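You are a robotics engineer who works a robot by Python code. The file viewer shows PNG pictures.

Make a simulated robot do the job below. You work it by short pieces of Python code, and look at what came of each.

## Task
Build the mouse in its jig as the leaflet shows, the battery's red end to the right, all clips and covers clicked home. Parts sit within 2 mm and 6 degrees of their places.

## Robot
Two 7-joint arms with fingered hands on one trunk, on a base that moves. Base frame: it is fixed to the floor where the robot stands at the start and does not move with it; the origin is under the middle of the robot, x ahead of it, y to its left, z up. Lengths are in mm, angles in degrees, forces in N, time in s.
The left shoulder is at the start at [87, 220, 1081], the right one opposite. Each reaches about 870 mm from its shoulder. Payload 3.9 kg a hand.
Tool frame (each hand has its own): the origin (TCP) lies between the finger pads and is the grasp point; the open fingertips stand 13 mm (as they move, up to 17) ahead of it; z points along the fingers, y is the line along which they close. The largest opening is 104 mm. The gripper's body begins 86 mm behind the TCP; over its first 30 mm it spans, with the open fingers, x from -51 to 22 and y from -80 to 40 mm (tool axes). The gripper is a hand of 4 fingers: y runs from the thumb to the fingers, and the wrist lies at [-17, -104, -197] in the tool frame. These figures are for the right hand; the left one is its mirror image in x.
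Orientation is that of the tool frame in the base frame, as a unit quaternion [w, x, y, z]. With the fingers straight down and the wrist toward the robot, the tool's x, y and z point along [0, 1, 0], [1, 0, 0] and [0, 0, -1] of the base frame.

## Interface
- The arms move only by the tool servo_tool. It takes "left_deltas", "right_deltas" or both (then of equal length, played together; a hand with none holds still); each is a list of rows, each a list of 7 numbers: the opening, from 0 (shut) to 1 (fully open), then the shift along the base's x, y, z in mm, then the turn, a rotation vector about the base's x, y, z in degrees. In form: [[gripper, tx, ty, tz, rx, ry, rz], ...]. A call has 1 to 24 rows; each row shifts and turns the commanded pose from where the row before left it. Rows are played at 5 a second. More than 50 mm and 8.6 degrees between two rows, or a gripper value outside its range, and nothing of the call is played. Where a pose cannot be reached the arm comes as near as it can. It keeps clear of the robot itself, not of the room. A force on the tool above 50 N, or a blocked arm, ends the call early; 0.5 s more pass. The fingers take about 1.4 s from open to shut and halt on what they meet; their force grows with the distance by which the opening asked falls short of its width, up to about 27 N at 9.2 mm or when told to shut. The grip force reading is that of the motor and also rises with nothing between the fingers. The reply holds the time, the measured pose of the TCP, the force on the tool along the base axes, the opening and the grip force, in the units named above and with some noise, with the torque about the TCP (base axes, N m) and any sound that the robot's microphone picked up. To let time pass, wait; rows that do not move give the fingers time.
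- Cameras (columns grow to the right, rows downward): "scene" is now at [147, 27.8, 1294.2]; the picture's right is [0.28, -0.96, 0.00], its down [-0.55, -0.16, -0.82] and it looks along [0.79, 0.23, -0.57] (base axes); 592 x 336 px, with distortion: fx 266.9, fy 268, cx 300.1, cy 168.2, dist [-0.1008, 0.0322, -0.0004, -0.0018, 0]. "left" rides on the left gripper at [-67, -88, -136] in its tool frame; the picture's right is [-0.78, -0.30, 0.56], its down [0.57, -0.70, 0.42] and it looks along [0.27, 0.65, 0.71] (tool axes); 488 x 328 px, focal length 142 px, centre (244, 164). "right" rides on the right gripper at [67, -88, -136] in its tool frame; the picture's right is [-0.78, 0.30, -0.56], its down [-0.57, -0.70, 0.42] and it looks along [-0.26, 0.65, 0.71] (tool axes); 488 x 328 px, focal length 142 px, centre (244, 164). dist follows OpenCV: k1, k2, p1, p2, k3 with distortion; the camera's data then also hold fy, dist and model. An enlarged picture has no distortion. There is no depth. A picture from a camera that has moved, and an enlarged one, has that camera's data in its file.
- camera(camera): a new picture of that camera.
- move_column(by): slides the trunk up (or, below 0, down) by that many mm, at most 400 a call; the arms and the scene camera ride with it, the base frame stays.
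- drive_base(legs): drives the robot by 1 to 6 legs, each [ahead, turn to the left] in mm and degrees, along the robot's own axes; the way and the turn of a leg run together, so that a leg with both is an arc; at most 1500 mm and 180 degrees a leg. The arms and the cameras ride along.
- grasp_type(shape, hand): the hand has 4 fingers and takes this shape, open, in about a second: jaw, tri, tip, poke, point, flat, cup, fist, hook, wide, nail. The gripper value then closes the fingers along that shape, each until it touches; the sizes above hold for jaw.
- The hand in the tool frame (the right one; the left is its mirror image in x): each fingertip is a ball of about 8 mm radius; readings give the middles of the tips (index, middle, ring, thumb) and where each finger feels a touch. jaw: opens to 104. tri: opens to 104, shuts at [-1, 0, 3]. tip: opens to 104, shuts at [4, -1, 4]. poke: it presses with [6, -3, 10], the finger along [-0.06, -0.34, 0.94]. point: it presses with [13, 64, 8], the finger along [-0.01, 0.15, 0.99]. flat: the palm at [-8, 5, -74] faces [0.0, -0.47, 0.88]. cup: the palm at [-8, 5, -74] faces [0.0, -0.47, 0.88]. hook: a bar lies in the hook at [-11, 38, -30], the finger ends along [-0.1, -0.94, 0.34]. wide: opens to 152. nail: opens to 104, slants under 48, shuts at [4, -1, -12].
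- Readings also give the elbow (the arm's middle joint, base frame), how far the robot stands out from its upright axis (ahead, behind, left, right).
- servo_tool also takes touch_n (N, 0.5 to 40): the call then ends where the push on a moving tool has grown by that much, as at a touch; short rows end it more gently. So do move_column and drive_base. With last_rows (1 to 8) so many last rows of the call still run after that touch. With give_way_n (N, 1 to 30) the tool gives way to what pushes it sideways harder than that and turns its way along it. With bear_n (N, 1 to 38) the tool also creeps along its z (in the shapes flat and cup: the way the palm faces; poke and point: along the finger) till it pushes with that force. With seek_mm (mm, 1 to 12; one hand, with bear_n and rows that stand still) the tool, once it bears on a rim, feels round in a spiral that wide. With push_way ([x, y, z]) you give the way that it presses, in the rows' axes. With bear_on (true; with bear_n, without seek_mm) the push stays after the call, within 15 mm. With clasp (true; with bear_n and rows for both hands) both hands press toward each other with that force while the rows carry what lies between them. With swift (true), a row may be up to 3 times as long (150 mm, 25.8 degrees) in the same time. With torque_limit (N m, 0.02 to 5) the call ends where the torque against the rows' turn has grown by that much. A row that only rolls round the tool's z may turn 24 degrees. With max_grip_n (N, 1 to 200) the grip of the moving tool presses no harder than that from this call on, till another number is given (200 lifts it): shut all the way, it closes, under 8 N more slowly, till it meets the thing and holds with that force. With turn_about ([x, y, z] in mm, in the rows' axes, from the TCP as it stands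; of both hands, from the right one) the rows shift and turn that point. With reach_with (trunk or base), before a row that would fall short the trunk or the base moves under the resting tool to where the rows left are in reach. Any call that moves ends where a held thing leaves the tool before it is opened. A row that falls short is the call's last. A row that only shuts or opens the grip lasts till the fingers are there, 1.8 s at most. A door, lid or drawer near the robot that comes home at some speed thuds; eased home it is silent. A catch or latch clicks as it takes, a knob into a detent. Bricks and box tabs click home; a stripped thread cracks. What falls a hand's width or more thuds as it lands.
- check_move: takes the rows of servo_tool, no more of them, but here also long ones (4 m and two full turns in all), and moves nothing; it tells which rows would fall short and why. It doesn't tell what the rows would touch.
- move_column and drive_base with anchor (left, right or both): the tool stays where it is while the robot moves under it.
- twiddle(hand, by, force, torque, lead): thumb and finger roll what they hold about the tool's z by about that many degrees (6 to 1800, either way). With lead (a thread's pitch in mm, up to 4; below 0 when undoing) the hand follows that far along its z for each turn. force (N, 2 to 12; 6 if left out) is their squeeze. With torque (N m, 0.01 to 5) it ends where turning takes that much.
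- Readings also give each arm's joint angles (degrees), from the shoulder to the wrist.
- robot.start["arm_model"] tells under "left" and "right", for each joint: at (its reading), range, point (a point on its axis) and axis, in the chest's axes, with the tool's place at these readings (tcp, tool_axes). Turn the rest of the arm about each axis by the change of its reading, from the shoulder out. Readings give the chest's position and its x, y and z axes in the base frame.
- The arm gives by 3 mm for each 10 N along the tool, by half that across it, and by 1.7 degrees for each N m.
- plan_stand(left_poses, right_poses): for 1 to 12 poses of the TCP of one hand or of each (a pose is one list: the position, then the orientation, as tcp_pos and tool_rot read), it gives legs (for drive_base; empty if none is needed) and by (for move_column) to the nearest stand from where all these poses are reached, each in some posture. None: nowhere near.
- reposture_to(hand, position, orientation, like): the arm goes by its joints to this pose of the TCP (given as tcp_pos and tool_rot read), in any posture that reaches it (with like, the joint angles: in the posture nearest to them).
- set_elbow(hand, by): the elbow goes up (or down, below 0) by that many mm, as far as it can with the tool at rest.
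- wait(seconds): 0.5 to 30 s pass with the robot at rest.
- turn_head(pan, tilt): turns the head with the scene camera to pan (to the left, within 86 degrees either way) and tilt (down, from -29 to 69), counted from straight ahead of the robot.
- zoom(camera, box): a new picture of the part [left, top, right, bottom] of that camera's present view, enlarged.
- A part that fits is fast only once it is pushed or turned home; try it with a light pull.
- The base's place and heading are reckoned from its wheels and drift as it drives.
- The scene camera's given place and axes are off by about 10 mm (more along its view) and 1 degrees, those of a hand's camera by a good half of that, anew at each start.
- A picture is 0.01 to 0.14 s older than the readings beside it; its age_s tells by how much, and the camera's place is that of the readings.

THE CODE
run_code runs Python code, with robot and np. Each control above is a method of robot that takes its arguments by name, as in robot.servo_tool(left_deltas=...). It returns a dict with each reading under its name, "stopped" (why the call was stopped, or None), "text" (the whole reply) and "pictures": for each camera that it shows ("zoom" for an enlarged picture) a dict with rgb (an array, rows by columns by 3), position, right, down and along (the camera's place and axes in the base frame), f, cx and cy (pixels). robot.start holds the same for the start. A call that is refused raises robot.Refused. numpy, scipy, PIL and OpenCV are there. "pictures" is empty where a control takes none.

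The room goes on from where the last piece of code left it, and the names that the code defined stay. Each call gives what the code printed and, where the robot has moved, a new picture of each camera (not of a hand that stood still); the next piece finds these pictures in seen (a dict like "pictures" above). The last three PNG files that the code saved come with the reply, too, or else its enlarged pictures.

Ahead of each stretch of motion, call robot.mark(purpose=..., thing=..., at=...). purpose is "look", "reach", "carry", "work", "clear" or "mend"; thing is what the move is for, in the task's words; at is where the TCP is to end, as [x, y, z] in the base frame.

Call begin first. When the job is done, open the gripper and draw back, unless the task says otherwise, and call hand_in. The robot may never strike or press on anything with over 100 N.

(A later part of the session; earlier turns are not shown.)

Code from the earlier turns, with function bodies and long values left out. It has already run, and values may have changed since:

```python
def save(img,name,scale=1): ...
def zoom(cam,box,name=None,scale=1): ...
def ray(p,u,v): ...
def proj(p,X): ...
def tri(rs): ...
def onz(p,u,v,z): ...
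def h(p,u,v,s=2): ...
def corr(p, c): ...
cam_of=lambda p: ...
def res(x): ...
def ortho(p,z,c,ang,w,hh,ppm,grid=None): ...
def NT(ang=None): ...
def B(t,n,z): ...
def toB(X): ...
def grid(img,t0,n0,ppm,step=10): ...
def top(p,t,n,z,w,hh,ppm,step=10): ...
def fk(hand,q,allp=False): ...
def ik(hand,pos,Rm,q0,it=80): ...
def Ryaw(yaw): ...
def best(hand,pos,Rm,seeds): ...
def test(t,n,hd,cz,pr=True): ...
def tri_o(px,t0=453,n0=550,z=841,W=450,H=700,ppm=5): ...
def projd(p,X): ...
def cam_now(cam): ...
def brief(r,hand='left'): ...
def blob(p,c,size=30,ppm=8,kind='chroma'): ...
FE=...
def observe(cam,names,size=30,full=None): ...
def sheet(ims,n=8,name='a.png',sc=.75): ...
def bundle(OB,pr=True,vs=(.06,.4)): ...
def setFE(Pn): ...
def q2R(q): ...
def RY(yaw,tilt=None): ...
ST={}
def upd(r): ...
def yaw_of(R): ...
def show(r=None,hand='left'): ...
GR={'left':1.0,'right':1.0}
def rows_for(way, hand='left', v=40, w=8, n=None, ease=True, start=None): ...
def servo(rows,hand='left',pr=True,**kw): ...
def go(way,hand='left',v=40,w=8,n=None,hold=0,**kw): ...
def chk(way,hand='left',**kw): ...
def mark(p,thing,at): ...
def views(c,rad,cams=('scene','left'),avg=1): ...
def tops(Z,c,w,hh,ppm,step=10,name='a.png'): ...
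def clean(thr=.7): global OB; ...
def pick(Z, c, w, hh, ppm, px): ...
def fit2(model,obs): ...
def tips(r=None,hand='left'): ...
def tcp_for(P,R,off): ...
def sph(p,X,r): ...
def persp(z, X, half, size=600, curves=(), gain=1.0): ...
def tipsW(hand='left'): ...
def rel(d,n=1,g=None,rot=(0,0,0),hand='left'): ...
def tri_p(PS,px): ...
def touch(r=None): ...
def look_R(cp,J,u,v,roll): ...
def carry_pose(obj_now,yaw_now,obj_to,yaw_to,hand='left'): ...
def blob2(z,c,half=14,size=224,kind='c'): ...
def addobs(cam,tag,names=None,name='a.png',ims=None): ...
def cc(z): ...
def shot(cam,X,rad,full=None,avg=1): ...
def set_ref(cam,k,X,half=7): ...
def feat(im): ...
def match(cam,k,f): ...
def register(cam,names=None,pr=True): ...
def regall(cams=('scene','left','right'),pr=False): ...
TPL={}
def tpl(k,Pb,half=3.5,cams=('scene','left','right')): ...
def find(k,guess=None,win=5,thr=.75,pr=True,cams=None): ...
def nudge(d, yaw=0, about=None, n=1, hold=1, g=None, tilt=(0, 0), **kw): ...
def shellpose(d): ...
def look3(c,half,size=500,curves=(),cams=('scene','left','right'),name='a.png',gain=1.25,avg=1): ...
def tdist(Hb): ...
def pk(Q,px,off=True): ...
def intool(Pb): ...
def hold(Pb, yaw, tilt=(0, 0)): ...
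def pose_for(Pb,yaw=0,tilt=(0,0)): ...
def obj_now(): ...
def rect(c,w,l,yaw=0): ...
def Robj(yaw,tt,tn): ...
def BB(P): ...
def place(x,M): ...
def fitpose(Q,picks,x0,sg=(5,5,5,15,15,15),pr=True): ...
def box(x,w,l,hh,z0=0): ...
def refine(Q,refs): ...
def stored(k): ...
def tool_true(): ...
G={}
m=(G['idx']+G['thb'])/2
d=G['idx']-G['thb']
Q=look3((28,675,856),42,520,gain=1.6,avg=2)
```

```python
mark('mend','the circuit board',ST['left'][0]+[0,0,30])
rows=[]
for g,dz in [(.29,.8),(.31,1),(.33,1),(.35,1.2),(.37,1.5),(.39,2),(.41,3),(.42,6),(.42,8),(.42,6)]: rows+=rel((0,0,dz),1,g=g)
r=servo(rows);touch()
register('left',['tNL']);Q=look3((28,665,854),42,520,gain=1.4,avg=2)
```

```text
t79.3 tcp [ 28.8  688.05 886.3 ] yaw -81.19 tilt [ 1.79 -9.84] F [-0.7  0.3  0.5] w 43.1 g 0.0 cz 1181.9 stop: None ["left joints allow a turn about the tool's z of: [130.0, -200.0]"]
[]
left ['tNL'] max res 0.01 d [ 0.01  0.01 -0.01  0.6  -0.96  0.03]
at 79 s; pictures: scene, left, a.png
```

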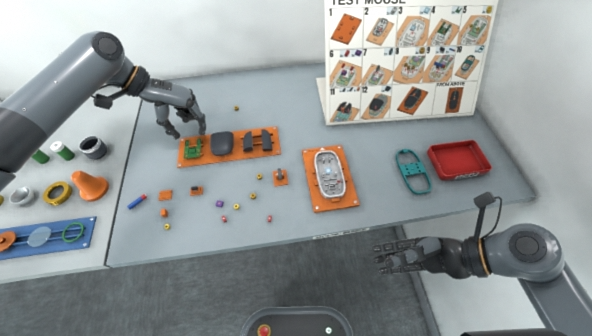

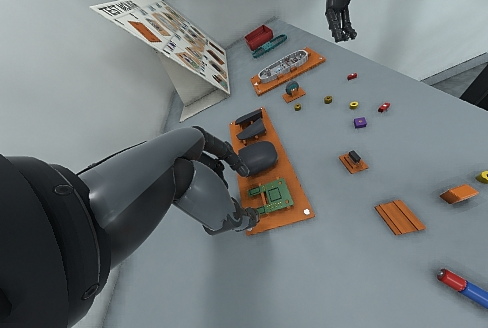

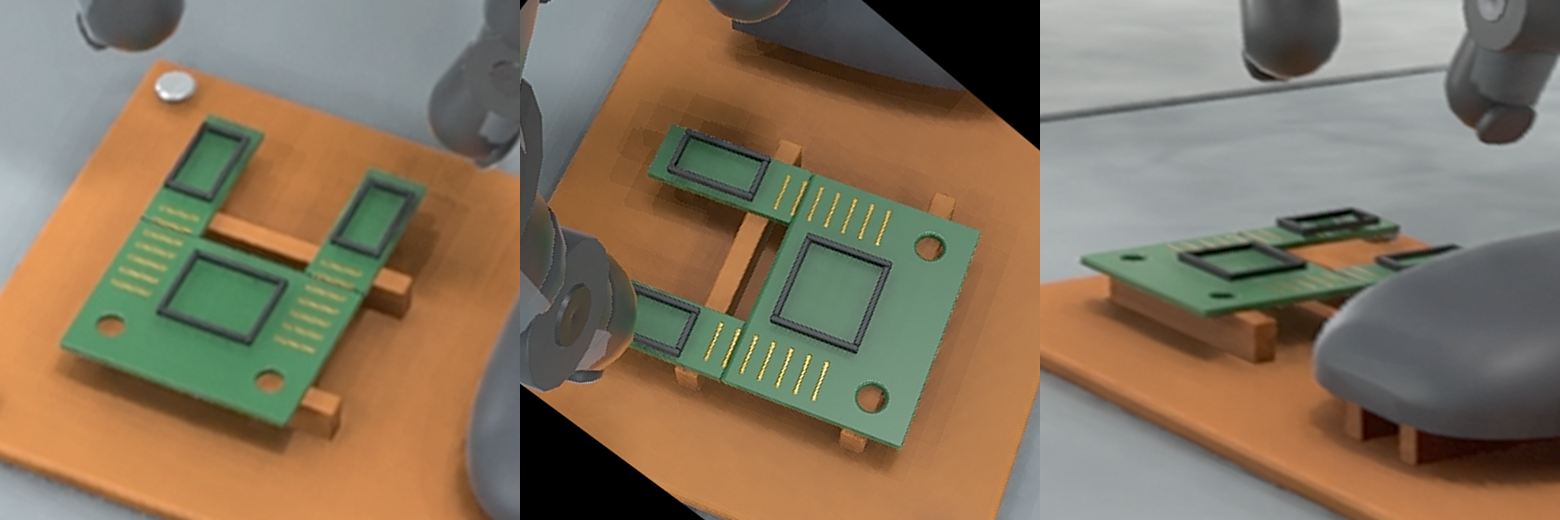

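```python
PCBm={'hL':(-14,0,1.6),'hR':(14,0,1.6),'NL':(-20,-7,1.6),'NR':(20,-7,1.6),'FL':(-20,49,1.6),'FR':(20,49,1.6)}
xp=fitpose(Q,[(PCBm['hL'],[(110,325),(871,397),(1133,258)]),(PCBm['hR'],[(270,380),(930,246),(1221,295)]),(PCBm['FL'],[(208,116),None,None]),(PCBm['FR'],[(426,185),(670,125),None]),(PCBm['NL'],[(61,343),(901,445),(1081,256)]),(PCBm['NR'],[(290,420),(979,231),(1204,309)])],[27,642,852,0,0,0],sg=(5,5,2,10,.2,.2))
mark('reach','the circuit board',B(24,657,846))
p0,R0=ST['left']
r=upd(robot.grasp_type(shape='nail',hand='left'));GR['left']=1.0
gm=toB(place(xp,(0,8,0)));R=RY(xp[3]+10.3);P=tcp_for((gm[0],gm[1],851.3+9+9),R,(-4.0,-3.3,-13))
way=[(p0+B(0,-10,5),RY(-45,(-4,0,0)),.5),(P+B(0,0,18),RY(0),.35),(P,R,.35)]
r=go(way,v=20,hold=2);W=tips()
register('scene');register('right');register('left',['tFL','tNL','tFR','tNR'])
Q=look3((27,652,858),38,520,gain=1.6,avg=2)
```

```text
pose [ 25.78 643.32 851.89   0.21  -0.71  -0.1 ] sd [0.06 0.05 0.09 0.1  0.19 0.17] maxres 0.57
t83.7 tcp [ 23.05 654.54 855.9 ] yaw 10.56 tilt [0.14 0.22] F [0.1 0.8 0.6] w 36.4 g 0.1 cz 1182.3 stop: None ["left joints allow a turn about the tool's z of: [250.0, -90.0]"]
tool idx [ -8.8  24.9 -12.1] thb [ -0.4 -27.5 -12.6] | idx [ 27.1 680.6 868.1] thb [ 28.4 627.5 868.4] mid [ 27.78 654.06 868.26] pinch yaw 1.5
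scene ['jNL', 'jNR'] max res 0.03 d [-0.   -0.   -0.01 -0.01  0.02 -0.07]
right ['jNL', 'jNR', 'jFR'] max res 0.03 d [-0.   -0.02 -0.    0.04 -0.02  0.05]
left ['tFL', 'tFR'] max res 0.03 d [-0.05 -0.03 -0.09 -2.98  0.54  1.04]
at 84 s; pictures: scene, left, a.png
```

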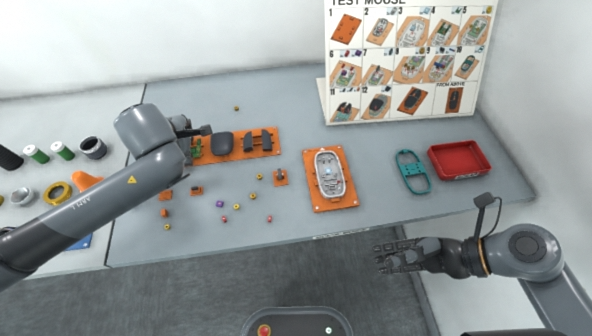

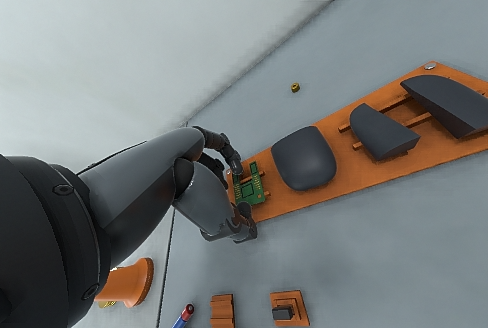

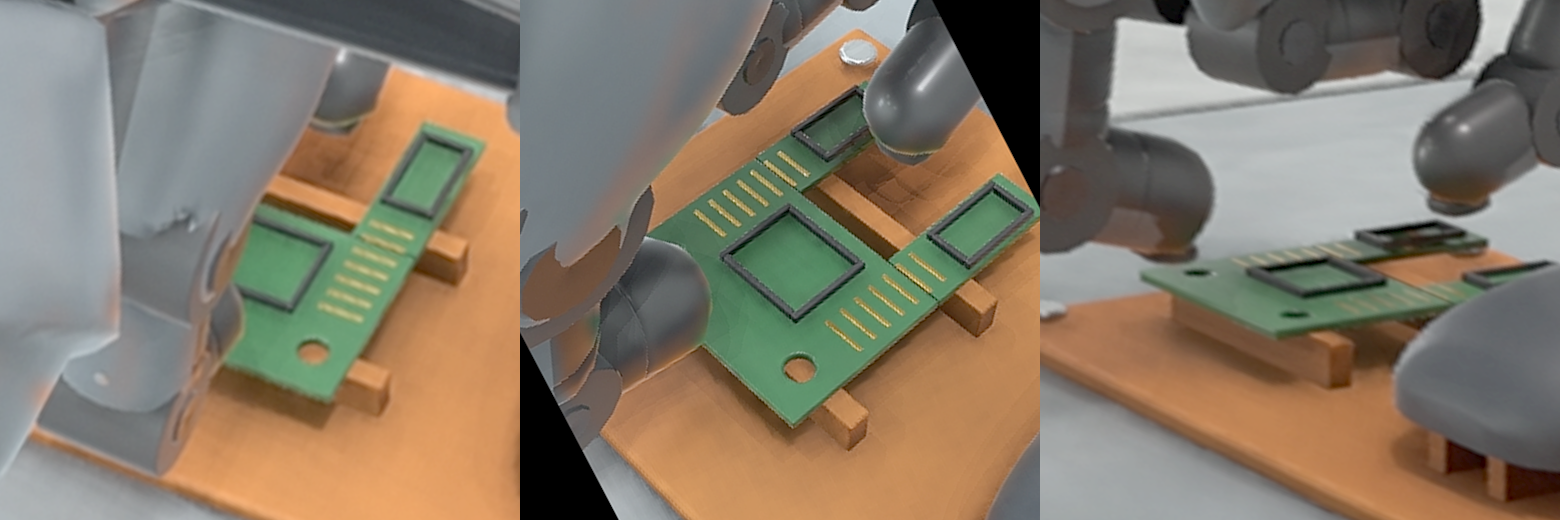

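```python
G={}
for k,px in {'idx':[(339,82),(912,108),(1457,157)],'thb':[(192,322),(655,294),(1163,190)],'inail':[(333,129),(903,160),(1458,208)],'hR':[(312,352),(799,368),(1294,314)],'NR':[(330,393),(794,420),(1279,331)]}.items():
    P,e=pk(Q,px);G[k]=P;print(k,P,e,intool(P))
m=(G['idx']+G['thb'])/2;d=G['idx']-G['thb'];print(m,np.degrees(np.arctan2(-d[0],d[1])),np.linalg.norm(d))
pt,Rt=tool_true();print(toB(pt),[(Rt.T@(B(*G[k])-pt)).round(1) for k in('idx','thb')])
save(np.zeros((8,8,3),np.uint8),'a.png')
```

```text
idx [ 26.92 679.19 870.21] 0.15 [ -8.4  23.6 -14.2]
thb [ 27.83 628.47 871.07] 1.42 [  0.  -26.5 -15.3]
inail [ 27.77 677.61 862.09] 1.41 [-8.9 21.8 -6.1]
hR [ 40.17 642.81 853.89] 0.43 [-14.7 -14.7   2. ]
NR [ 45.67 636.9  853.54] 0.35 [-19.  -21.5   2.3]
[ 27.375 653.83  870.64 ] 1.0278699894056926 50.735452102055845
[ 19.90599164 655.04189182 856.54795965] [array([-11.4,  22.5, -13.5]), array([ -2.9, -27.5, -14.6])]
at 84 s; pictures: a.png
```

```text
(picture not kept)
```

```python
nudge((-1.4,-3.6,-5),-0.7,m,n=2,hold=0,tilt=(1,0));r=servo(rel((0,0,-8),6),touch_n=2);touch()
register('left',['tFL','tFR']);Q=look3((26,651,855),30,750,cams=('left','right'),gain=1.6,avg=3)
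```

```text
t84.4 tcp [ 22.15 650.48 850.8 ] yaw 9.95 tilt [0.21 0.78] F [-0.   0.1  0.2] w 36.4 g 0.0 cz 1182.3 stop: None ["left joints allow a turn about the tool's z of: [250.0, -50.0]"]
   asked [-1.39 -3.29 -4.98] read [-0.89 -4.06 -5.1 ]
t86.4 tcp [ 22.1  650.26 846.8 ] yaw 9.84 tilt [0.27 1.35] F [ 0.6 -0.6  1.7] w 36.0 g 0.0 cz 1182.3 stop: stopped in row 6 (left hand): the force on the tool changed by as much as was asked; the commanded pose now lies on the row's line, as far along as the tool got ["left joints allow a turn about the tool's z of: [250.0, -50.0]", "stopped in row 6 (left hand): the force on the tool changed by as much as was asked; the commanded pose now lies on the row's line, as far along as the tool got"]
['left_touch: [[-12.1, 20.0, -4.3], -, -, -]']
left ['tFR'] max res 0.01 d [-0.01 -0.03 -0.02 -1.66 -0.37  1.82]
at 86 s; pictures: scene, left, a.png
```

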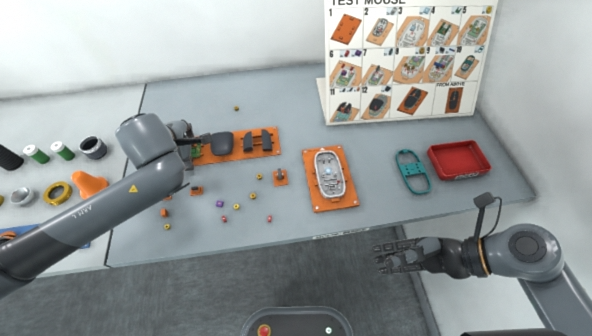

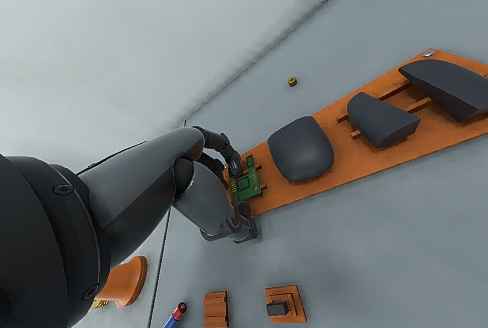

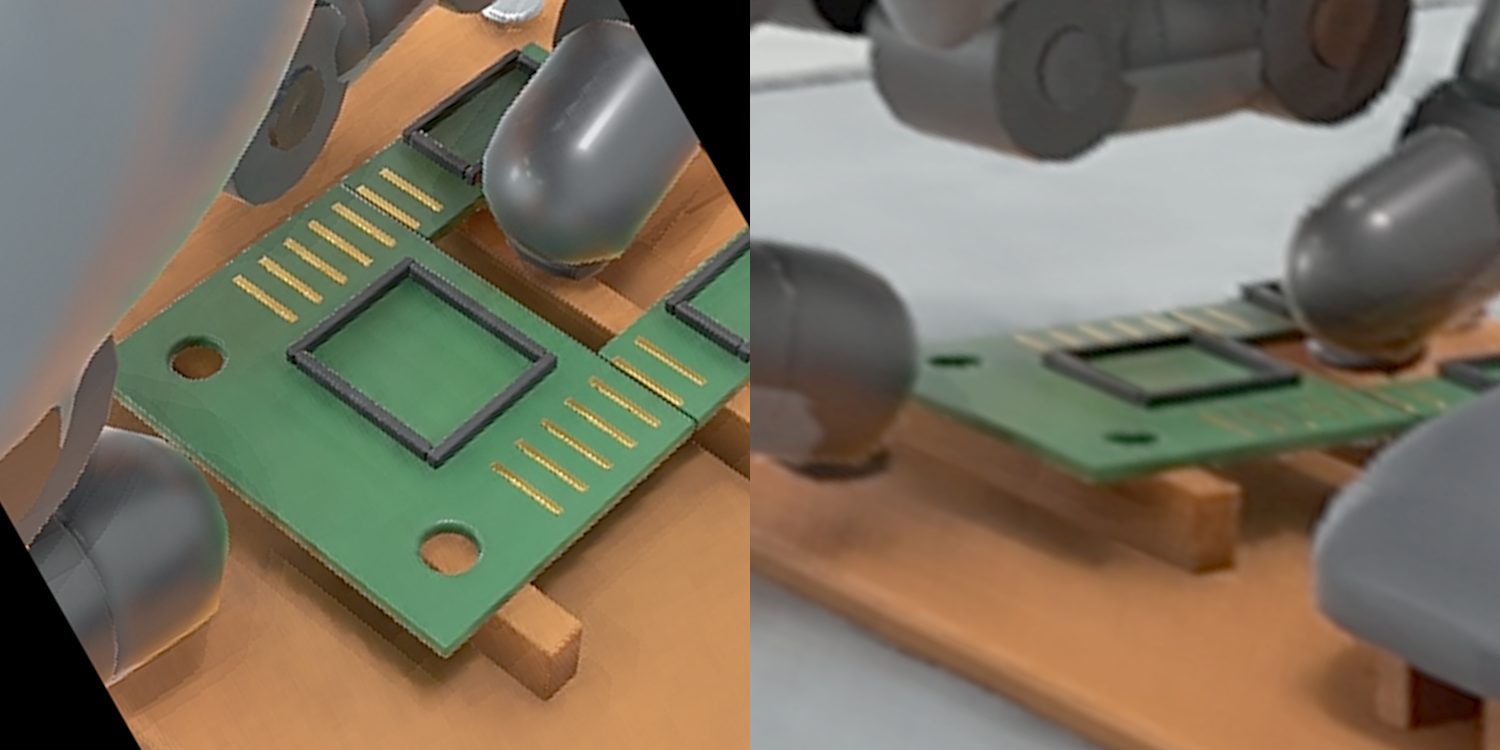

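```python
r=servo(rel((0,0,0),5,g=0.0),max_grip_n=5,bear_n=1.5);tips();touch()
Q=look3((26,651,855),30,750,cams=('left','right'),gain=1.6,avg=3)
```

```text
t88.1 tcp [ 20.02 650.56 847.  ] yaw 9.84 tilt [0.33 1.25] F [0.9 0.3 2.6] w 22.3 g 4.6 cz 1182.3 stop: None ["left joints allow a turn about the tool's z of: [250.0, -50.0]"]
tool idx [ -9.5  18.2 -11.2] thb [ -0.2 -21.8 -13.1] | idx [ 26.2 669.9 858.7] thb [ 23.9 628.8 859.7] mid [ 25.03 649.35 859.16] pinch yaw -3.3
['left_mean force: [0.0, -0.22, 1.57]', 'left_touch: [[-4.0, 14.1, -3.4], -, -, [-0.2, -16.2, -4.8]]']
at 88 s; pictures: scene, left, a.png
```

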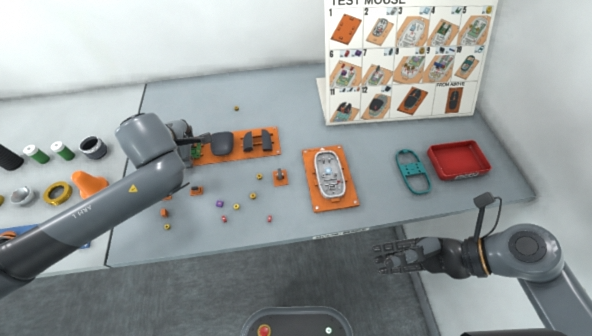

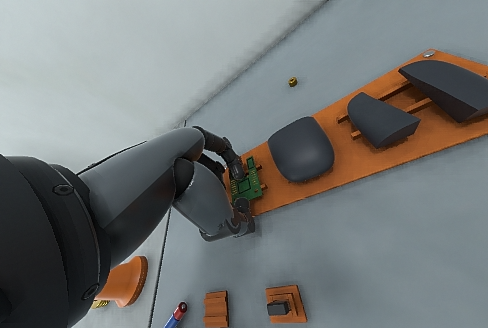

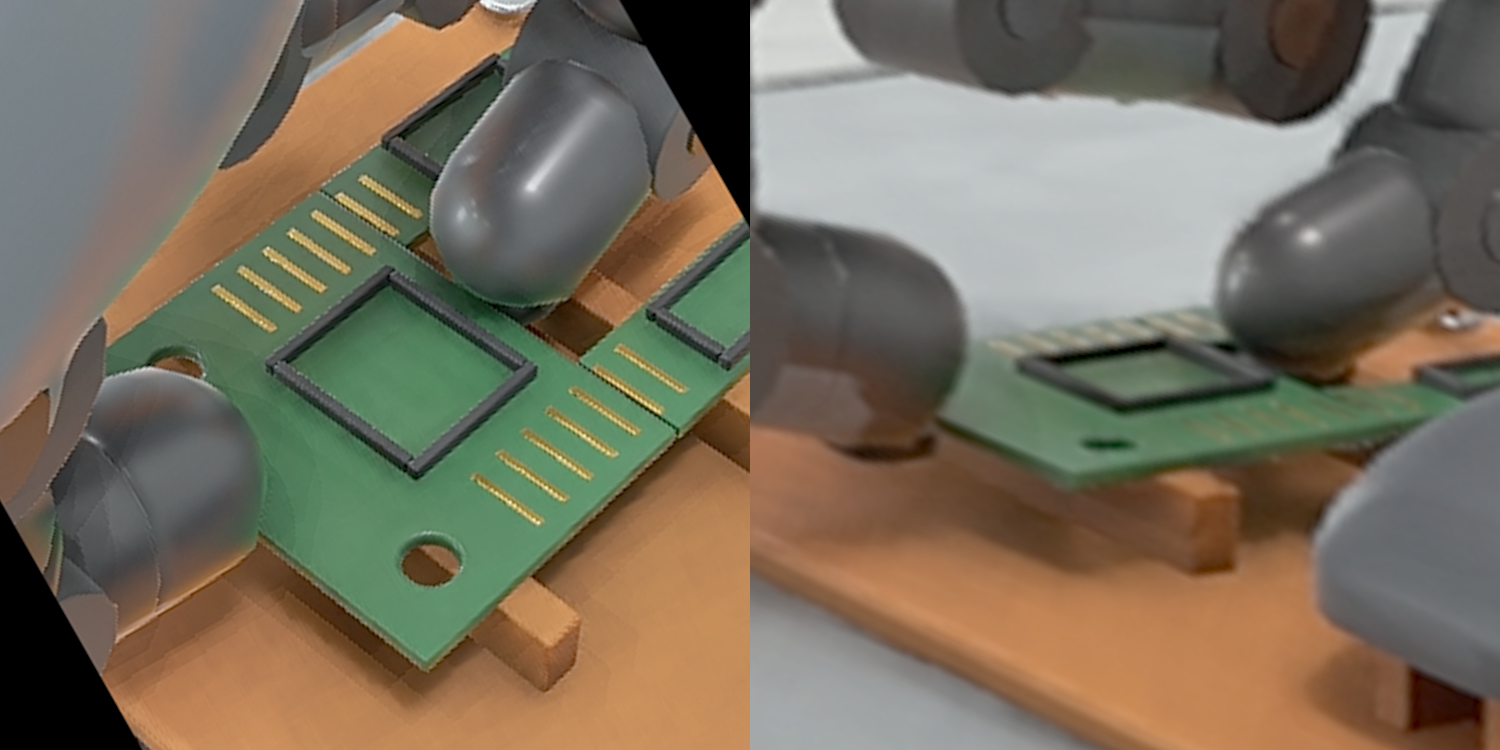

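```python
mark('carry','the circuit board',B(333,545,858))
r=servo(rel((0,0,24),4)+rel((0,0,0),1));touch()
register('left',['tFL','tFR']);Q=look3((26,655,878),34,750,cams=('left','right'),gain=1.5,avg=3)
```

```text
t89.3 tcp [ 20.73 651.26 870.6 ] yaw 9.84 tilt [0.33 1.25] F [1.1 0.  0.3] w 22.1 g 4.7 cz 1182.2 stop: None ["left joints allow a turn about the tool's z of: [250.0, -40.0]"]
['left_touch: [[-4.3, 13.0, -3.8], -, -, [0.6, -15.4, -5.1]]']
left ['tFR'] max res 0.01 d [ 0.01 -0.03 -0.03 -1.98 -1.24  1.15]
at 89 s; pictures: scene, left, a.png
```

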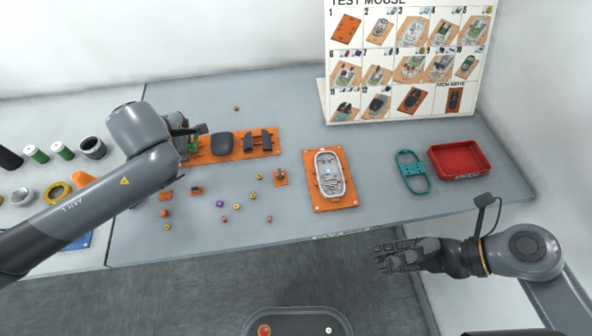

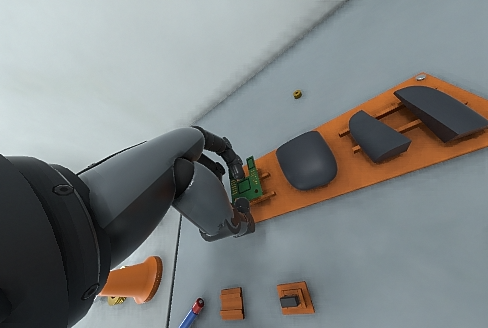

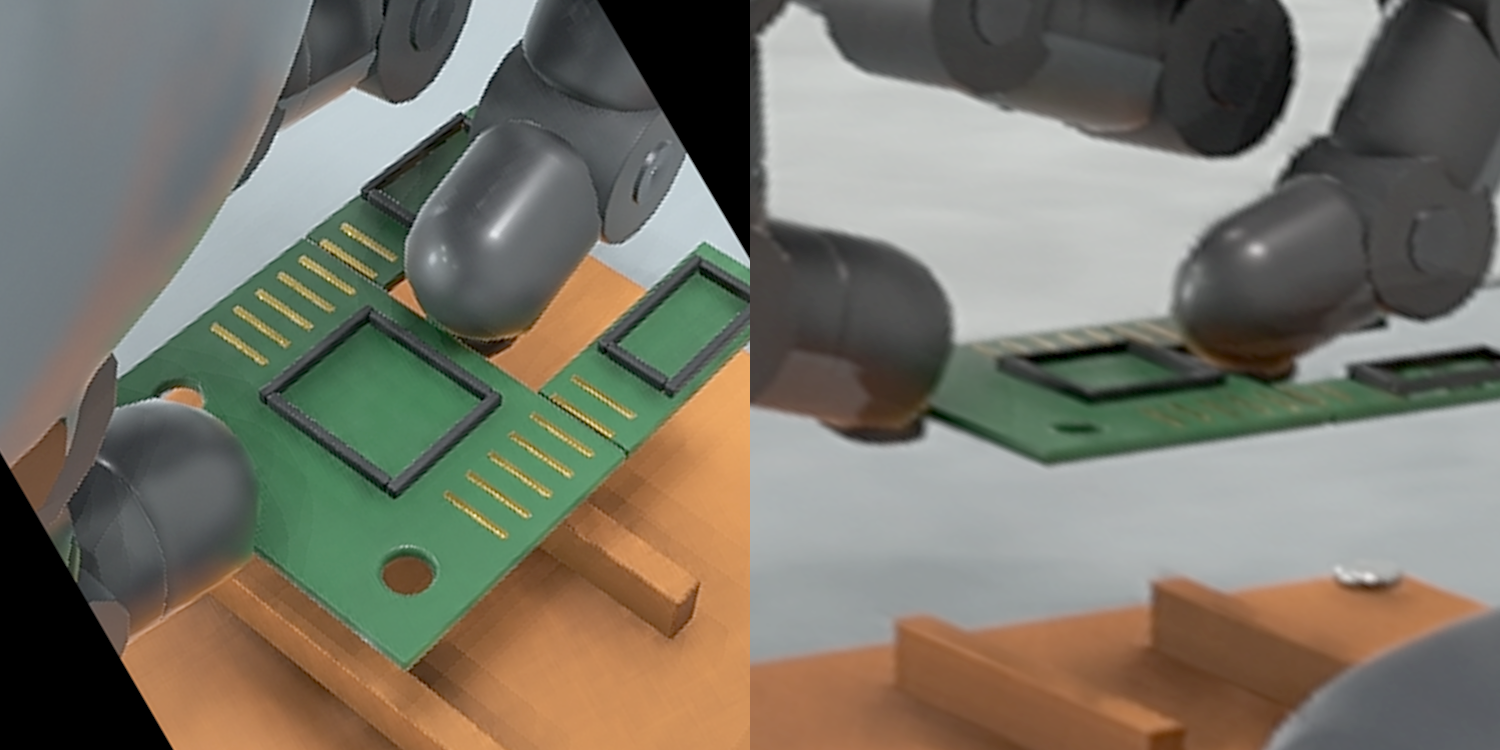

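```python
x=fitpose(Q,[(PCBm['hR'],[(408,569),(1078,428)]),(PCBm['NR'],[(404,663),(1044,458)]),((-8.25,4.95,3.1),[(262,396),(998,362)]),((-8.25,19.45,3.1),[(368,306),(1132,342)]),((8.25,19.45,3.1),[(501,398),(1226,375)]),((8.25,4.95,3.1),[(394,489),(1086,395)]),((10.3,30.4,3.1),[(600,345),(1350,367)]),((19.1,30.4,3.1),[(668,389),(1420,385)]),((10.3,46,3.1),[(697,254),None]),((9.5,23,1.6),[(539,391),None])],[25,642,875,0,0,0])
hold(x[:3],x[3],x[4:6]);PIN=np.array([337.4,535.9,855.8])
p1,R1=pose_for(PIN+[0,0,13],-0.4,(6,0));p0,R0=ST['left']
way=[(p0+B(10,-5,20),R0,0),((p0+p1)/2+[0,0,35],R1,0),(p1+B(-10,3,22),R1,0),(p1,R1,0)]
r=go(way,v=28,hold=1);touch();print(obj_now())
regall(('left','right'),pr=True)
Q=look3(PIN+[6,14,10],34,750,cams=('left','right'),gain=1.5,avg=3)
```

```text
pose [ 28.69 640.38 876.29   0.29  -0.24  -0.21] sd [0.11 0.09 0.09 0.2  0.22 0.3 ] maxres 1.46
t92.7 tcp [331.49 546.82 863.6 ] yaw 9.58 tilt [0.04 7.02] F [0.2 0.9 0.6] w 22.1 g 4.8 cz 1182.3 stop: None ["left joints allow a turn about the tool's z of: [290.0, -10.0]"]
['left_touch: [[-4.3, 13.0, -4.6], -, -, [0.4, -15.8, -4.4]]']
[339.4160425  535.38127743 868.11842831]
left ['jFR', 'jNL', 'jNR'] max res 0.09 d [ 0.01 -0.01  0.01 -3.22 -0.8   2.47]
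right ['jNL', 'jNR', 'jFR'] max res 0.02 d [ 0.    0.01 -0.01 -0.15 -0.15  0.14]
at 93 s; pictures: scene, left, a.png
```

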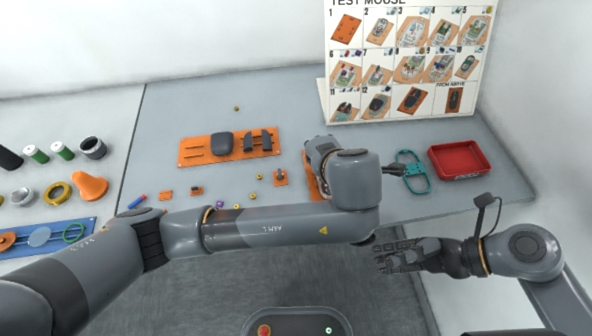

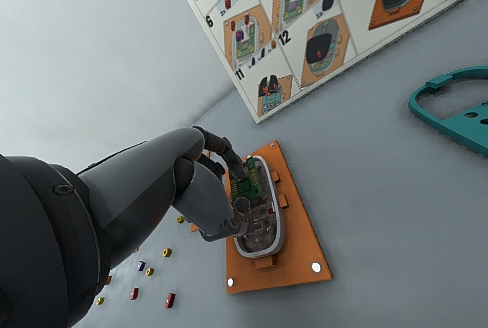

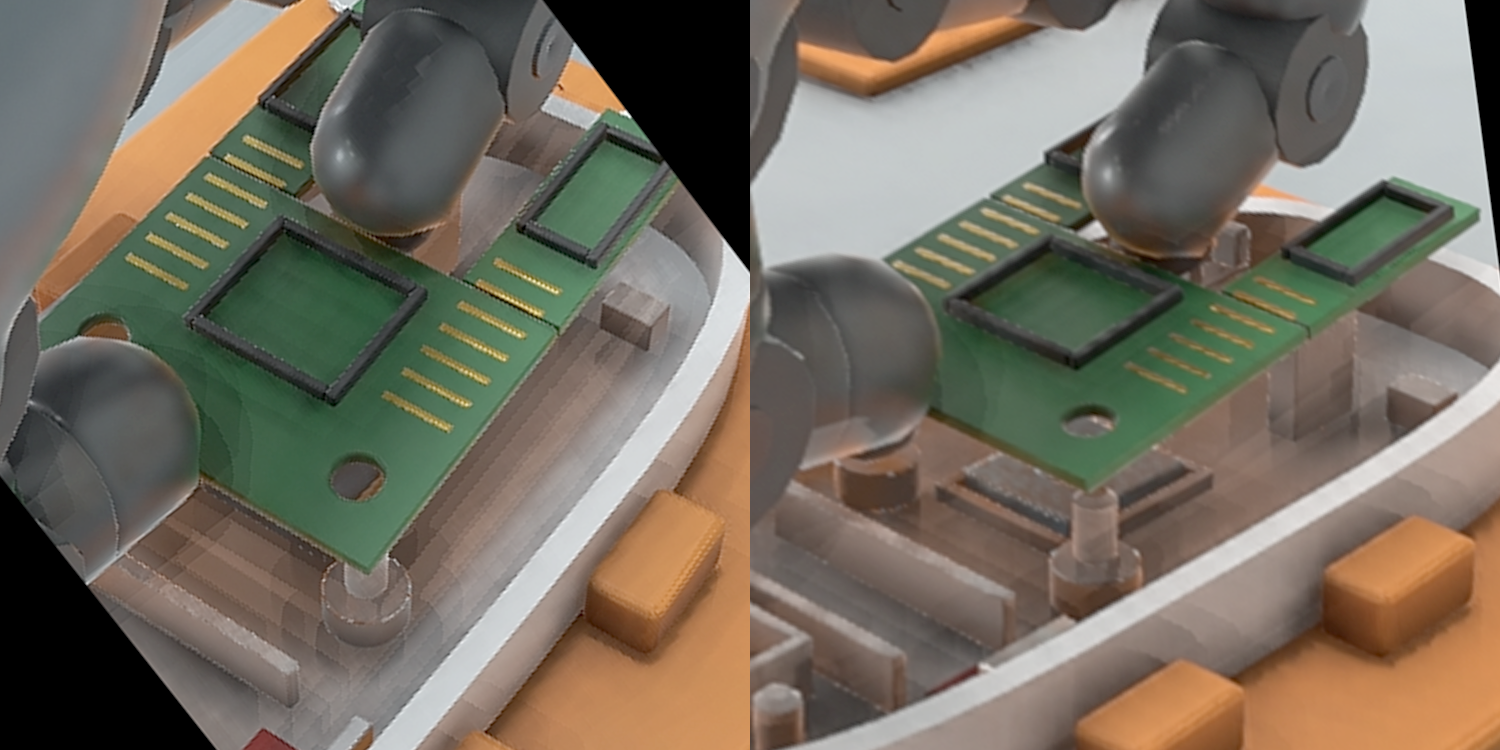

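```python
refine(Q,[((351.35,535.9,855.8),[(366,597),(1095,562)]),((352.87,580.65,855.75),[(635,302),(1422,390)])])
x=fitpose(Q,[(PCBm['hR'],[(357,477),(1089,421)]),(PCBm['NR'],[(371,563),(1088,478)]),((-8.25,4.95,3.1),[(185,319),(944,303)]),((-8.25,19.45,3.1),[(285,215),(1054,235)]),((8.25,19.45,3.1),[(426,291),(1182,289)]),((8.25,4.95,3.1),[(331,395),(1076,358)]),((10.3,30.4,3.1),[(518,225),(1282,250)]),((19.1,30.4,3.1),[(595,261),(1353,276)]),((10.3,46,3.1),[(600,124),(1387,179)]),((19.1,46,3.1),[None,(1452,205)]),(PCBm['FR'],[None,(1479,208)]),((-19.1,30.4,3.1),[(259,99),(1045,153)])],[337,536,869,0,6,0])
print(pk(Q,[(357,477),(1089,421)]),toB(place(x,PCBm['hR'])))
save(np.zeros((8,8,3),np.uint8),'a.png')
```

```text
view 0 [[0.75, 1.17], [0.9, 0.15]]
view 1 [[0.77, 0.25], [1.06, 0.24]]
pose [335.29 537.46 867.44   0.21   6.03   1.33] sd [0.12 0.13 0.14 0.13 0.17 0.22] maxres 0.56
(array([349.17, 537.53, 868.44]), 0.08) [349.32533736 537.35842242 868.71656625]
at 93 s; pictures: a.png
```

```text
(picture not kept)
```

```python
tpl('pcbS',toB(place(x,(8.25,4.95,3.1))),5,('left','right'));Pa=find('pcbS')
nudge((2.05,-1.6,-3.6),-0.6,x[:3],n=2,hold=2,tilt=(0,-1.3));regall(('left','right'));Pb=find('pcbS',Pa+[2,-1.6,-3.6]);print(x[:3]+Pb-Pa)
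Q=look3(PIN+[12,4,7],14,750,cams=('left','right'),gain=1.5,avg=3)
```

```text
pcbS [343.6  542.09 870.86] e 0.00 {'l': 1.0, 'r': 1.0}
t93.6 tcp [332.87 545.04 860.5 ] yaw 9.01 tilt [0.93 7.37] F [0.3 0.4 1. ] w 22.1 g 5.0 cz 1182.3 stop: None ["left joints allow a turn about the tool's z of: [290.0, -10.0]"]
   asked [ 2.24 -1.56 -3.68] read [ 1.38 -1.79 -3.1 ]
pcbS [344.59 539.68 867.59] e 0.06 {'l': 0.95, 'r': 0.98}
[336.28691297 535.04858324 864.17516805]
at 94 s; pictures: scene, left, a.png
```

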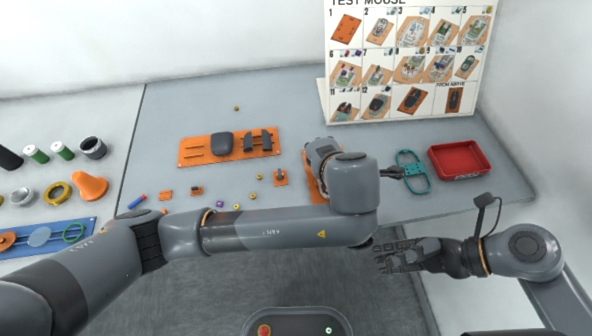

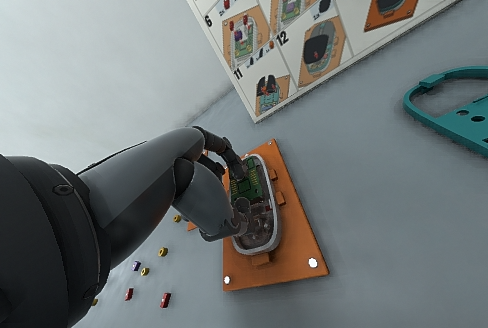

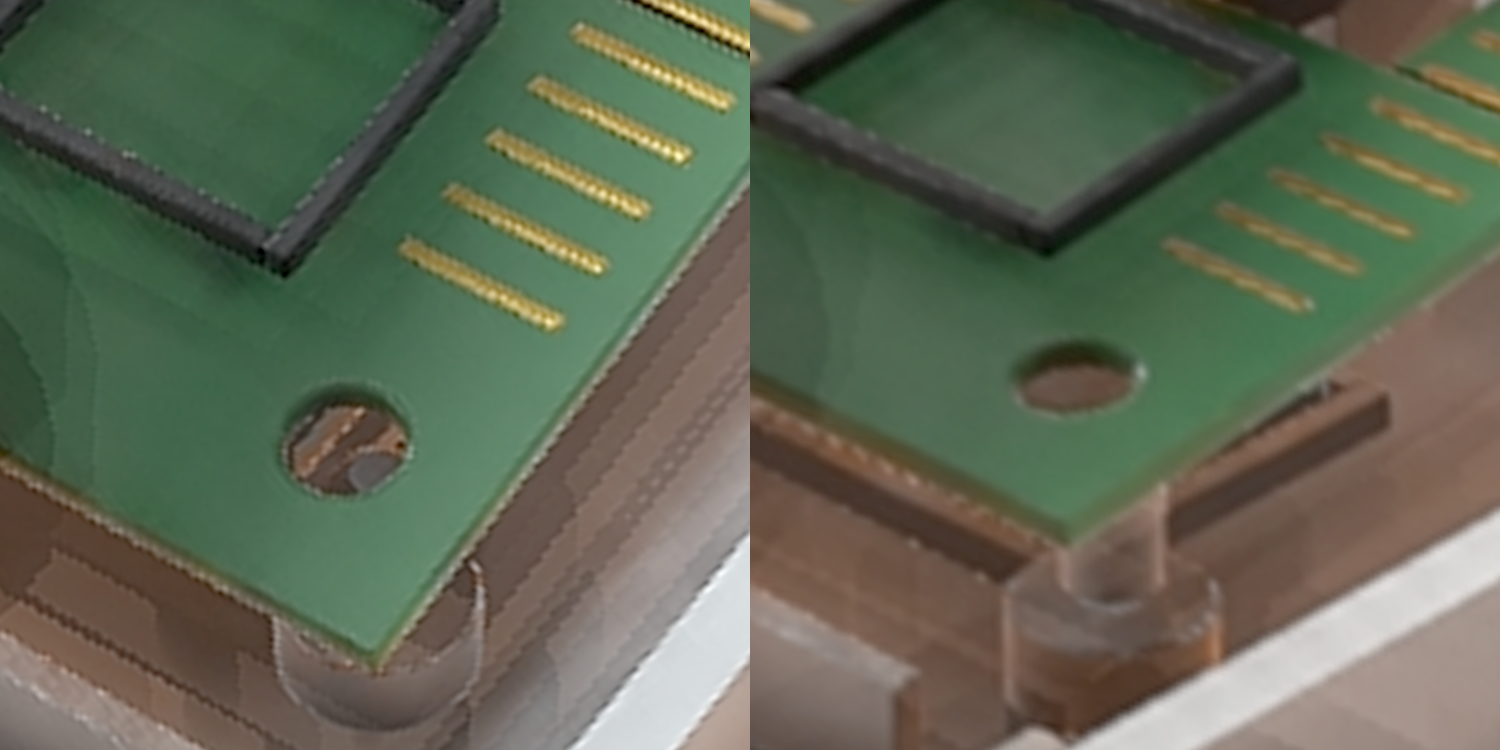

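```python
nudge((1.1,0.9,-0.7),hold=2);regall(('left','right'));Pb=find('pcbS');print(x[:3]+Pb-Pa)
Q=look3(PIN+[12,4,7],14,600,cams=('left','right'),gain=1.5,avg=3)
```

```text
t94.3 tcp [334.01 546.43 860.7 ] yaw 9.01 tilt [0.93 7.37] F [ 0.2 -0.8  0.4] w 22.1 g 4.8 cz 1182.3 stop: None ["left joints allow a turn about the tool's z of: [290.0, -10.0]"]
   asked [ 1.1  0.9 -0.7] read [1.15 1.39 0.2 ]
pcbS [345.92 540.58 867.25] e 0.03 {'l': 0.96, 'r': 0.98}
[337.61051345 535.94469731 863.83775064]
at 94 s; pictures: scene, a.png
```

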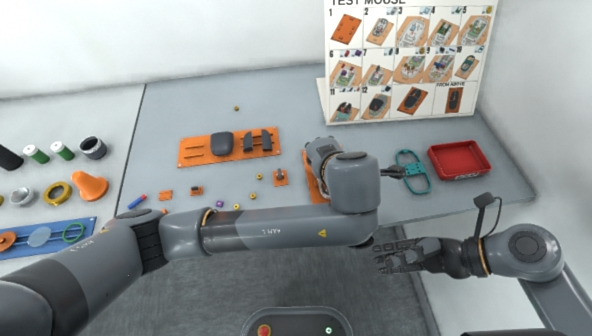

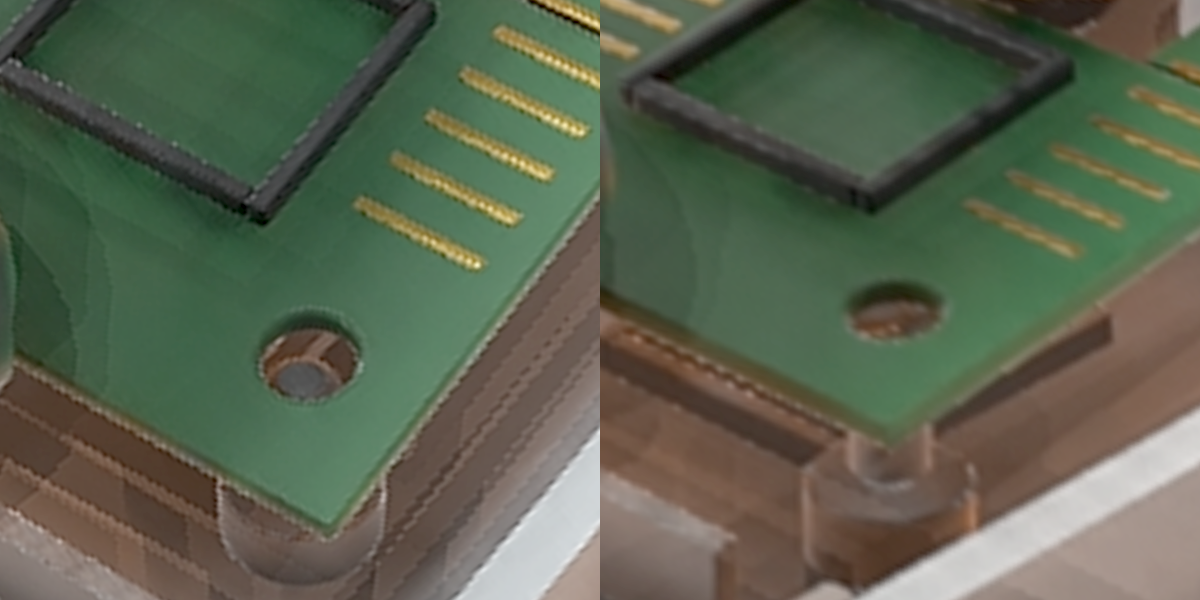

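```python
r=servo(rel((-0.2,0,-6),8),touch_n=1.5);touch()
regall(('left','right'));Pb=find('pcbS',TPL['pcbS']['P']+[0,0,-4]);print(x[:3]+Pb-Pa)
Q=look3(PIN+[4,12,6],32,750,cams=('left','right'),gain=1.5,avg=2)
```

```text
t96.5 tcp [333.06 545.27 856.1 ] yaw 8.91 tilt [1.   7.27] F [-0.7 -0.1  0.8] w 22.1 g 4.8 cz 1182.3 stop: stopped in row 8 (left hand): the force on the tool changed by as much as was asked; the commanded pose now lies on the row's line, as far along as the tool got ["left joints allow a turn about the tool's z of: [290.0, -20.0]", "stopped in row 8 (left hand): the force on the tool changed by as much as was asked; the commanded pose now lies on the row's line, as far along as the tool got"]
['left_touch: [[-3.4, 13.8, -3.7], -, -, [-0.1, -17.2, -4.1]]']
pcbS lost {'l': 0.94, 'r': 0.43}
Traceback (most recent call last):
  File "code86", line 3, in <module>
    regall(('left','right'));Pb=find('pcbS',TPL['pcbS']['P']+[0,0,-4]);print(x[:3]+Pb-Pa)
                                                                             ~~~~~^~~
TypeError: unsupported operand type(s) for +: 'float' and 'NoneType'
at 96 s; pictures: scene, left, 1175_zoom.png, 1177_zoom.png, 1179_zoom.png
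```

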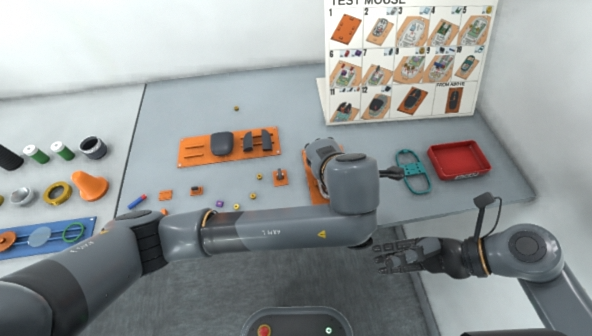

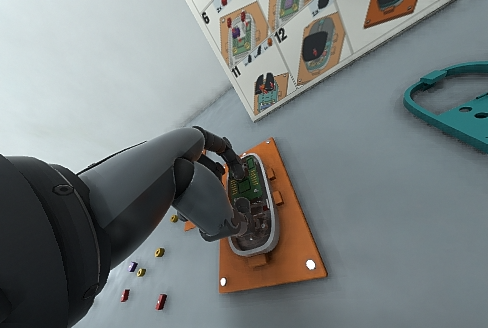

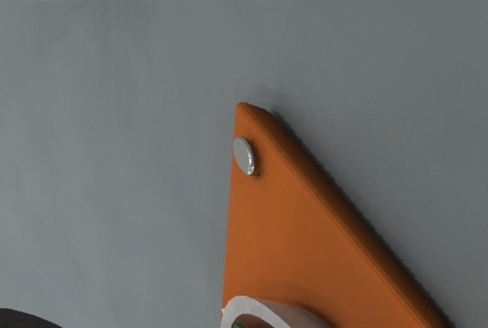

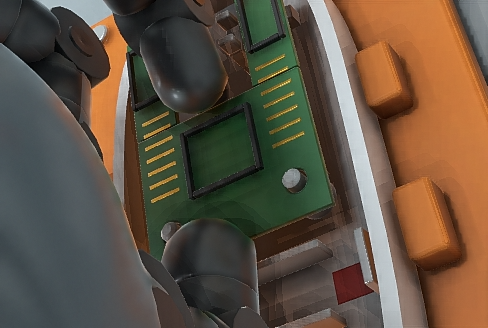

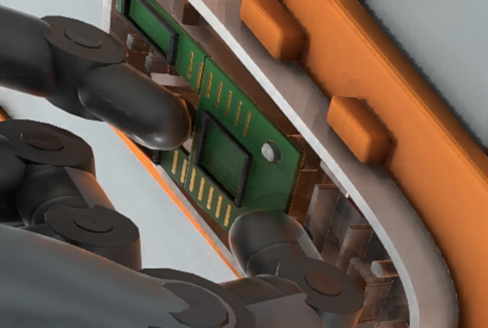

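```python
mark('clear','the circuit board',ST['left'][0]+[0,0,35])
r=servo(rel((0,0,0.3),1,g=.29)+rel((0,0,0.5),1,g=.29)+rel((0,0,0),1,g=.29),pr=False)
p0,R0=ST['left']
r=go([(p0+[0,0,16],R0,.29),(B(305,540,900),RY(-20,(2,0,0)),.25),(B(262,530,910),RY(-60),.22)],v=25,hold=1);tips()
regall(pr=True)
Q=look3(PIN+[0,18,3],36,520,[],gain=1.3,avg=3)
```

```text
t101.1 tcp [261.82 530.32 909.5 ] yaw -60.02 tilt [0. 0.] F [-0.8  0.6 -0.6] w 23.5 g 0.1 cz 1180.9 stop: None ["left joints allow a turn about the tool's z of: [220.0, -70.0]"]
tool idx [ -9.1  18.3 -11.8] thb [ -0.1 -20.6 -13. ] | idx [282.2 531.6 921.3] thb [244.  519.9 922.5] mid [263.12 525.76 921.9 ] pinch yaw -73.0
scene ['jNL', 'jNR'] max res 0.02 d [ 0.   -0.    0.   -0.03 -0.01  0.04]
left ['jFR', 'jNL', 'jNR'] max res 0.12 d [-0.01  0.03  0.03 -1.18  1.34 -0.28]
right ['jNL', 'jNR', 'jFR'] max res 0.01 d [-0.01 -0.    0.01 -0.01  0.01 -0.06]
at 101 s; pictures: scene, left, a.png
```

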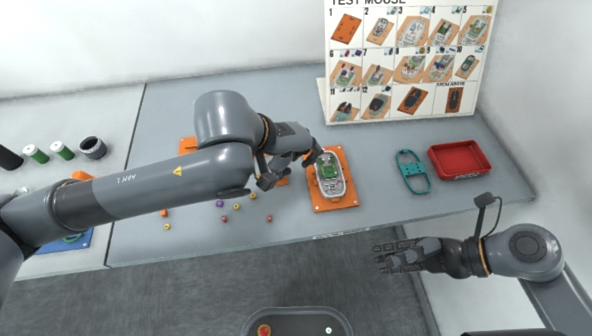

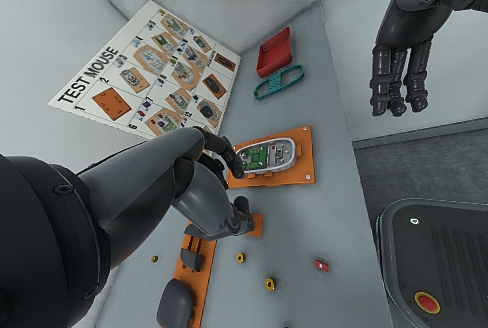

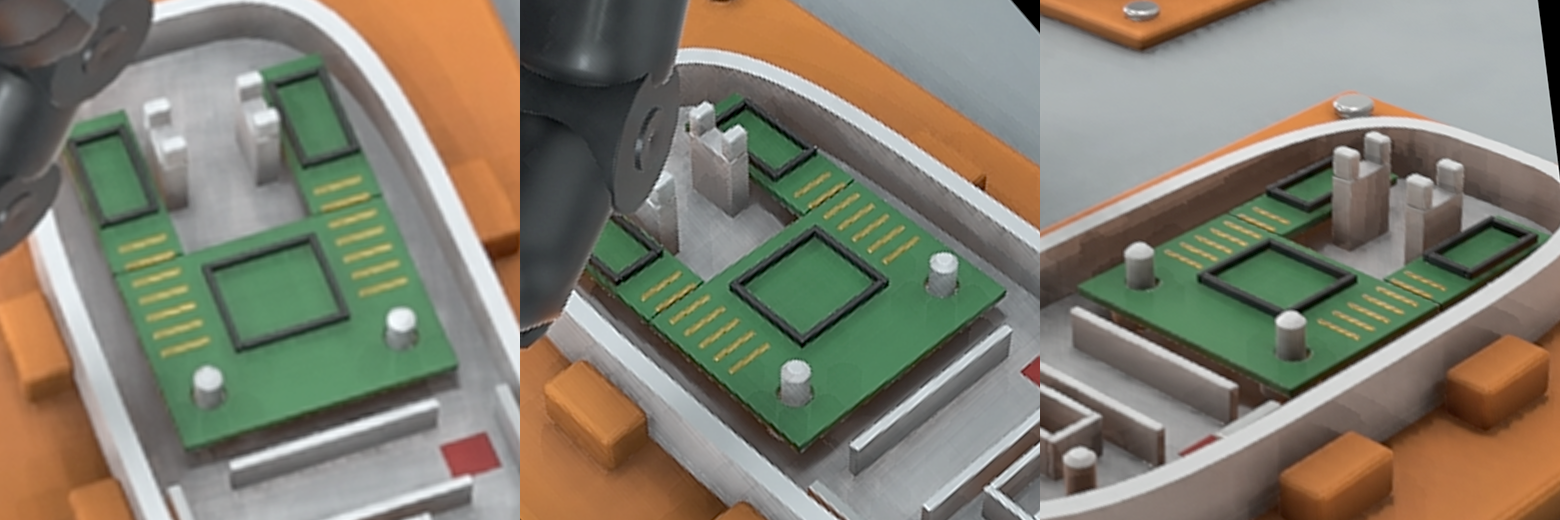

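```python
Z=views((338,552,857),42,('scene','left','right'),avg=3);tops(Z,(338,552,857.4),50,76,10,name='a.png')
Zy={'right':shot('right',B(127,496,845),12,avg=3)};q=persp(Zy['right'],B(127.1,495.8,844.5),10,400);save(q['rgb'],'b.png')
for k,yw in(('y1',13),('y2',13),('y2',45),('sw1',32),('sens',-8)):
    c=FE[k];R=RY(yw);P=tcp_for((c[0],c[1],850),R,(-4,-2,3.5));print(k,yw,end=' ');chk([(P+[0,0,50],R,.2),(P,R,.2)],v=45)
```

```text
y1 13 19 every row is in reach
left fingertips at the last pose, as now bent (base frame): [[479.0, 230.0, 865.0], [450.0, 224.0, 899.0], [433.0, 234.0, 907.0], [449.0, 205.0, 866.0]]
y2 13 19 left hand would fall short: row 5, 6, 7, 8, 9, 10, 11, 12, 13, 14, 15 (row 5: the arm would meet the robot's body; short by 15.0 mm and 4.0 degrees; the last pose is in reach with the trunk moved by 50.0 mm; with reach_with the robot looks for a place from which the rows are in reach)
left fingertips at the last pose, as now bent (base frame): [[367.0, 327.0, 865.0], [338.0, 322.0, 899.0], [321.0, 331.0, 907.0], [337.0, 302.0, 866.0]]
y2 45 27 left hand would fall short: row 7, 8, 9, 10, 11, 12, 13, 14, 15, 16, 17, 18, 19, 20, 21 (row 7: the arm would meet the robot's body; short by 11.0 mm and 4.0 degrees; another posture of the arm reaches the last pose; with reach_with the robot looks for a place from which the rows are in reach)
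left fingertips at the last pose, as now bent (base frame): [[358.0, 334.0, 916.0], [336.0, 314.0, 950.0], [317.0, 313.0, 958.0], [346.0, 297.0, 917.0]]
sw1 32 24 every row is in reach
left fingertips at the last pose, as now bent (base frame): [[439.0, 240.0, 865.0], [412.0, 225.0, 899.0], [393.0, 229.0, 907.0], [418.0, 207.0, 866.0]]
sens -8 14 left hand would fall short: row 7, 8, 9, 10 (row 7: the arm would meet the robot's body; short by 7.0 mm and 2.0 degrees; another posture of the arm reaches the last pose; with reach_with the robot looks for a place from which the rows are in reach)
left fingertips at the last pose, as now bent (base frame): [[470.0, 259.0, 866.0], [441.0, 265.0, 900.0], [428.0, 280.0, 907.0], [433.0, 247.0, 867.0]]
at 101 s; pictures: scene, a.png, b.png
```

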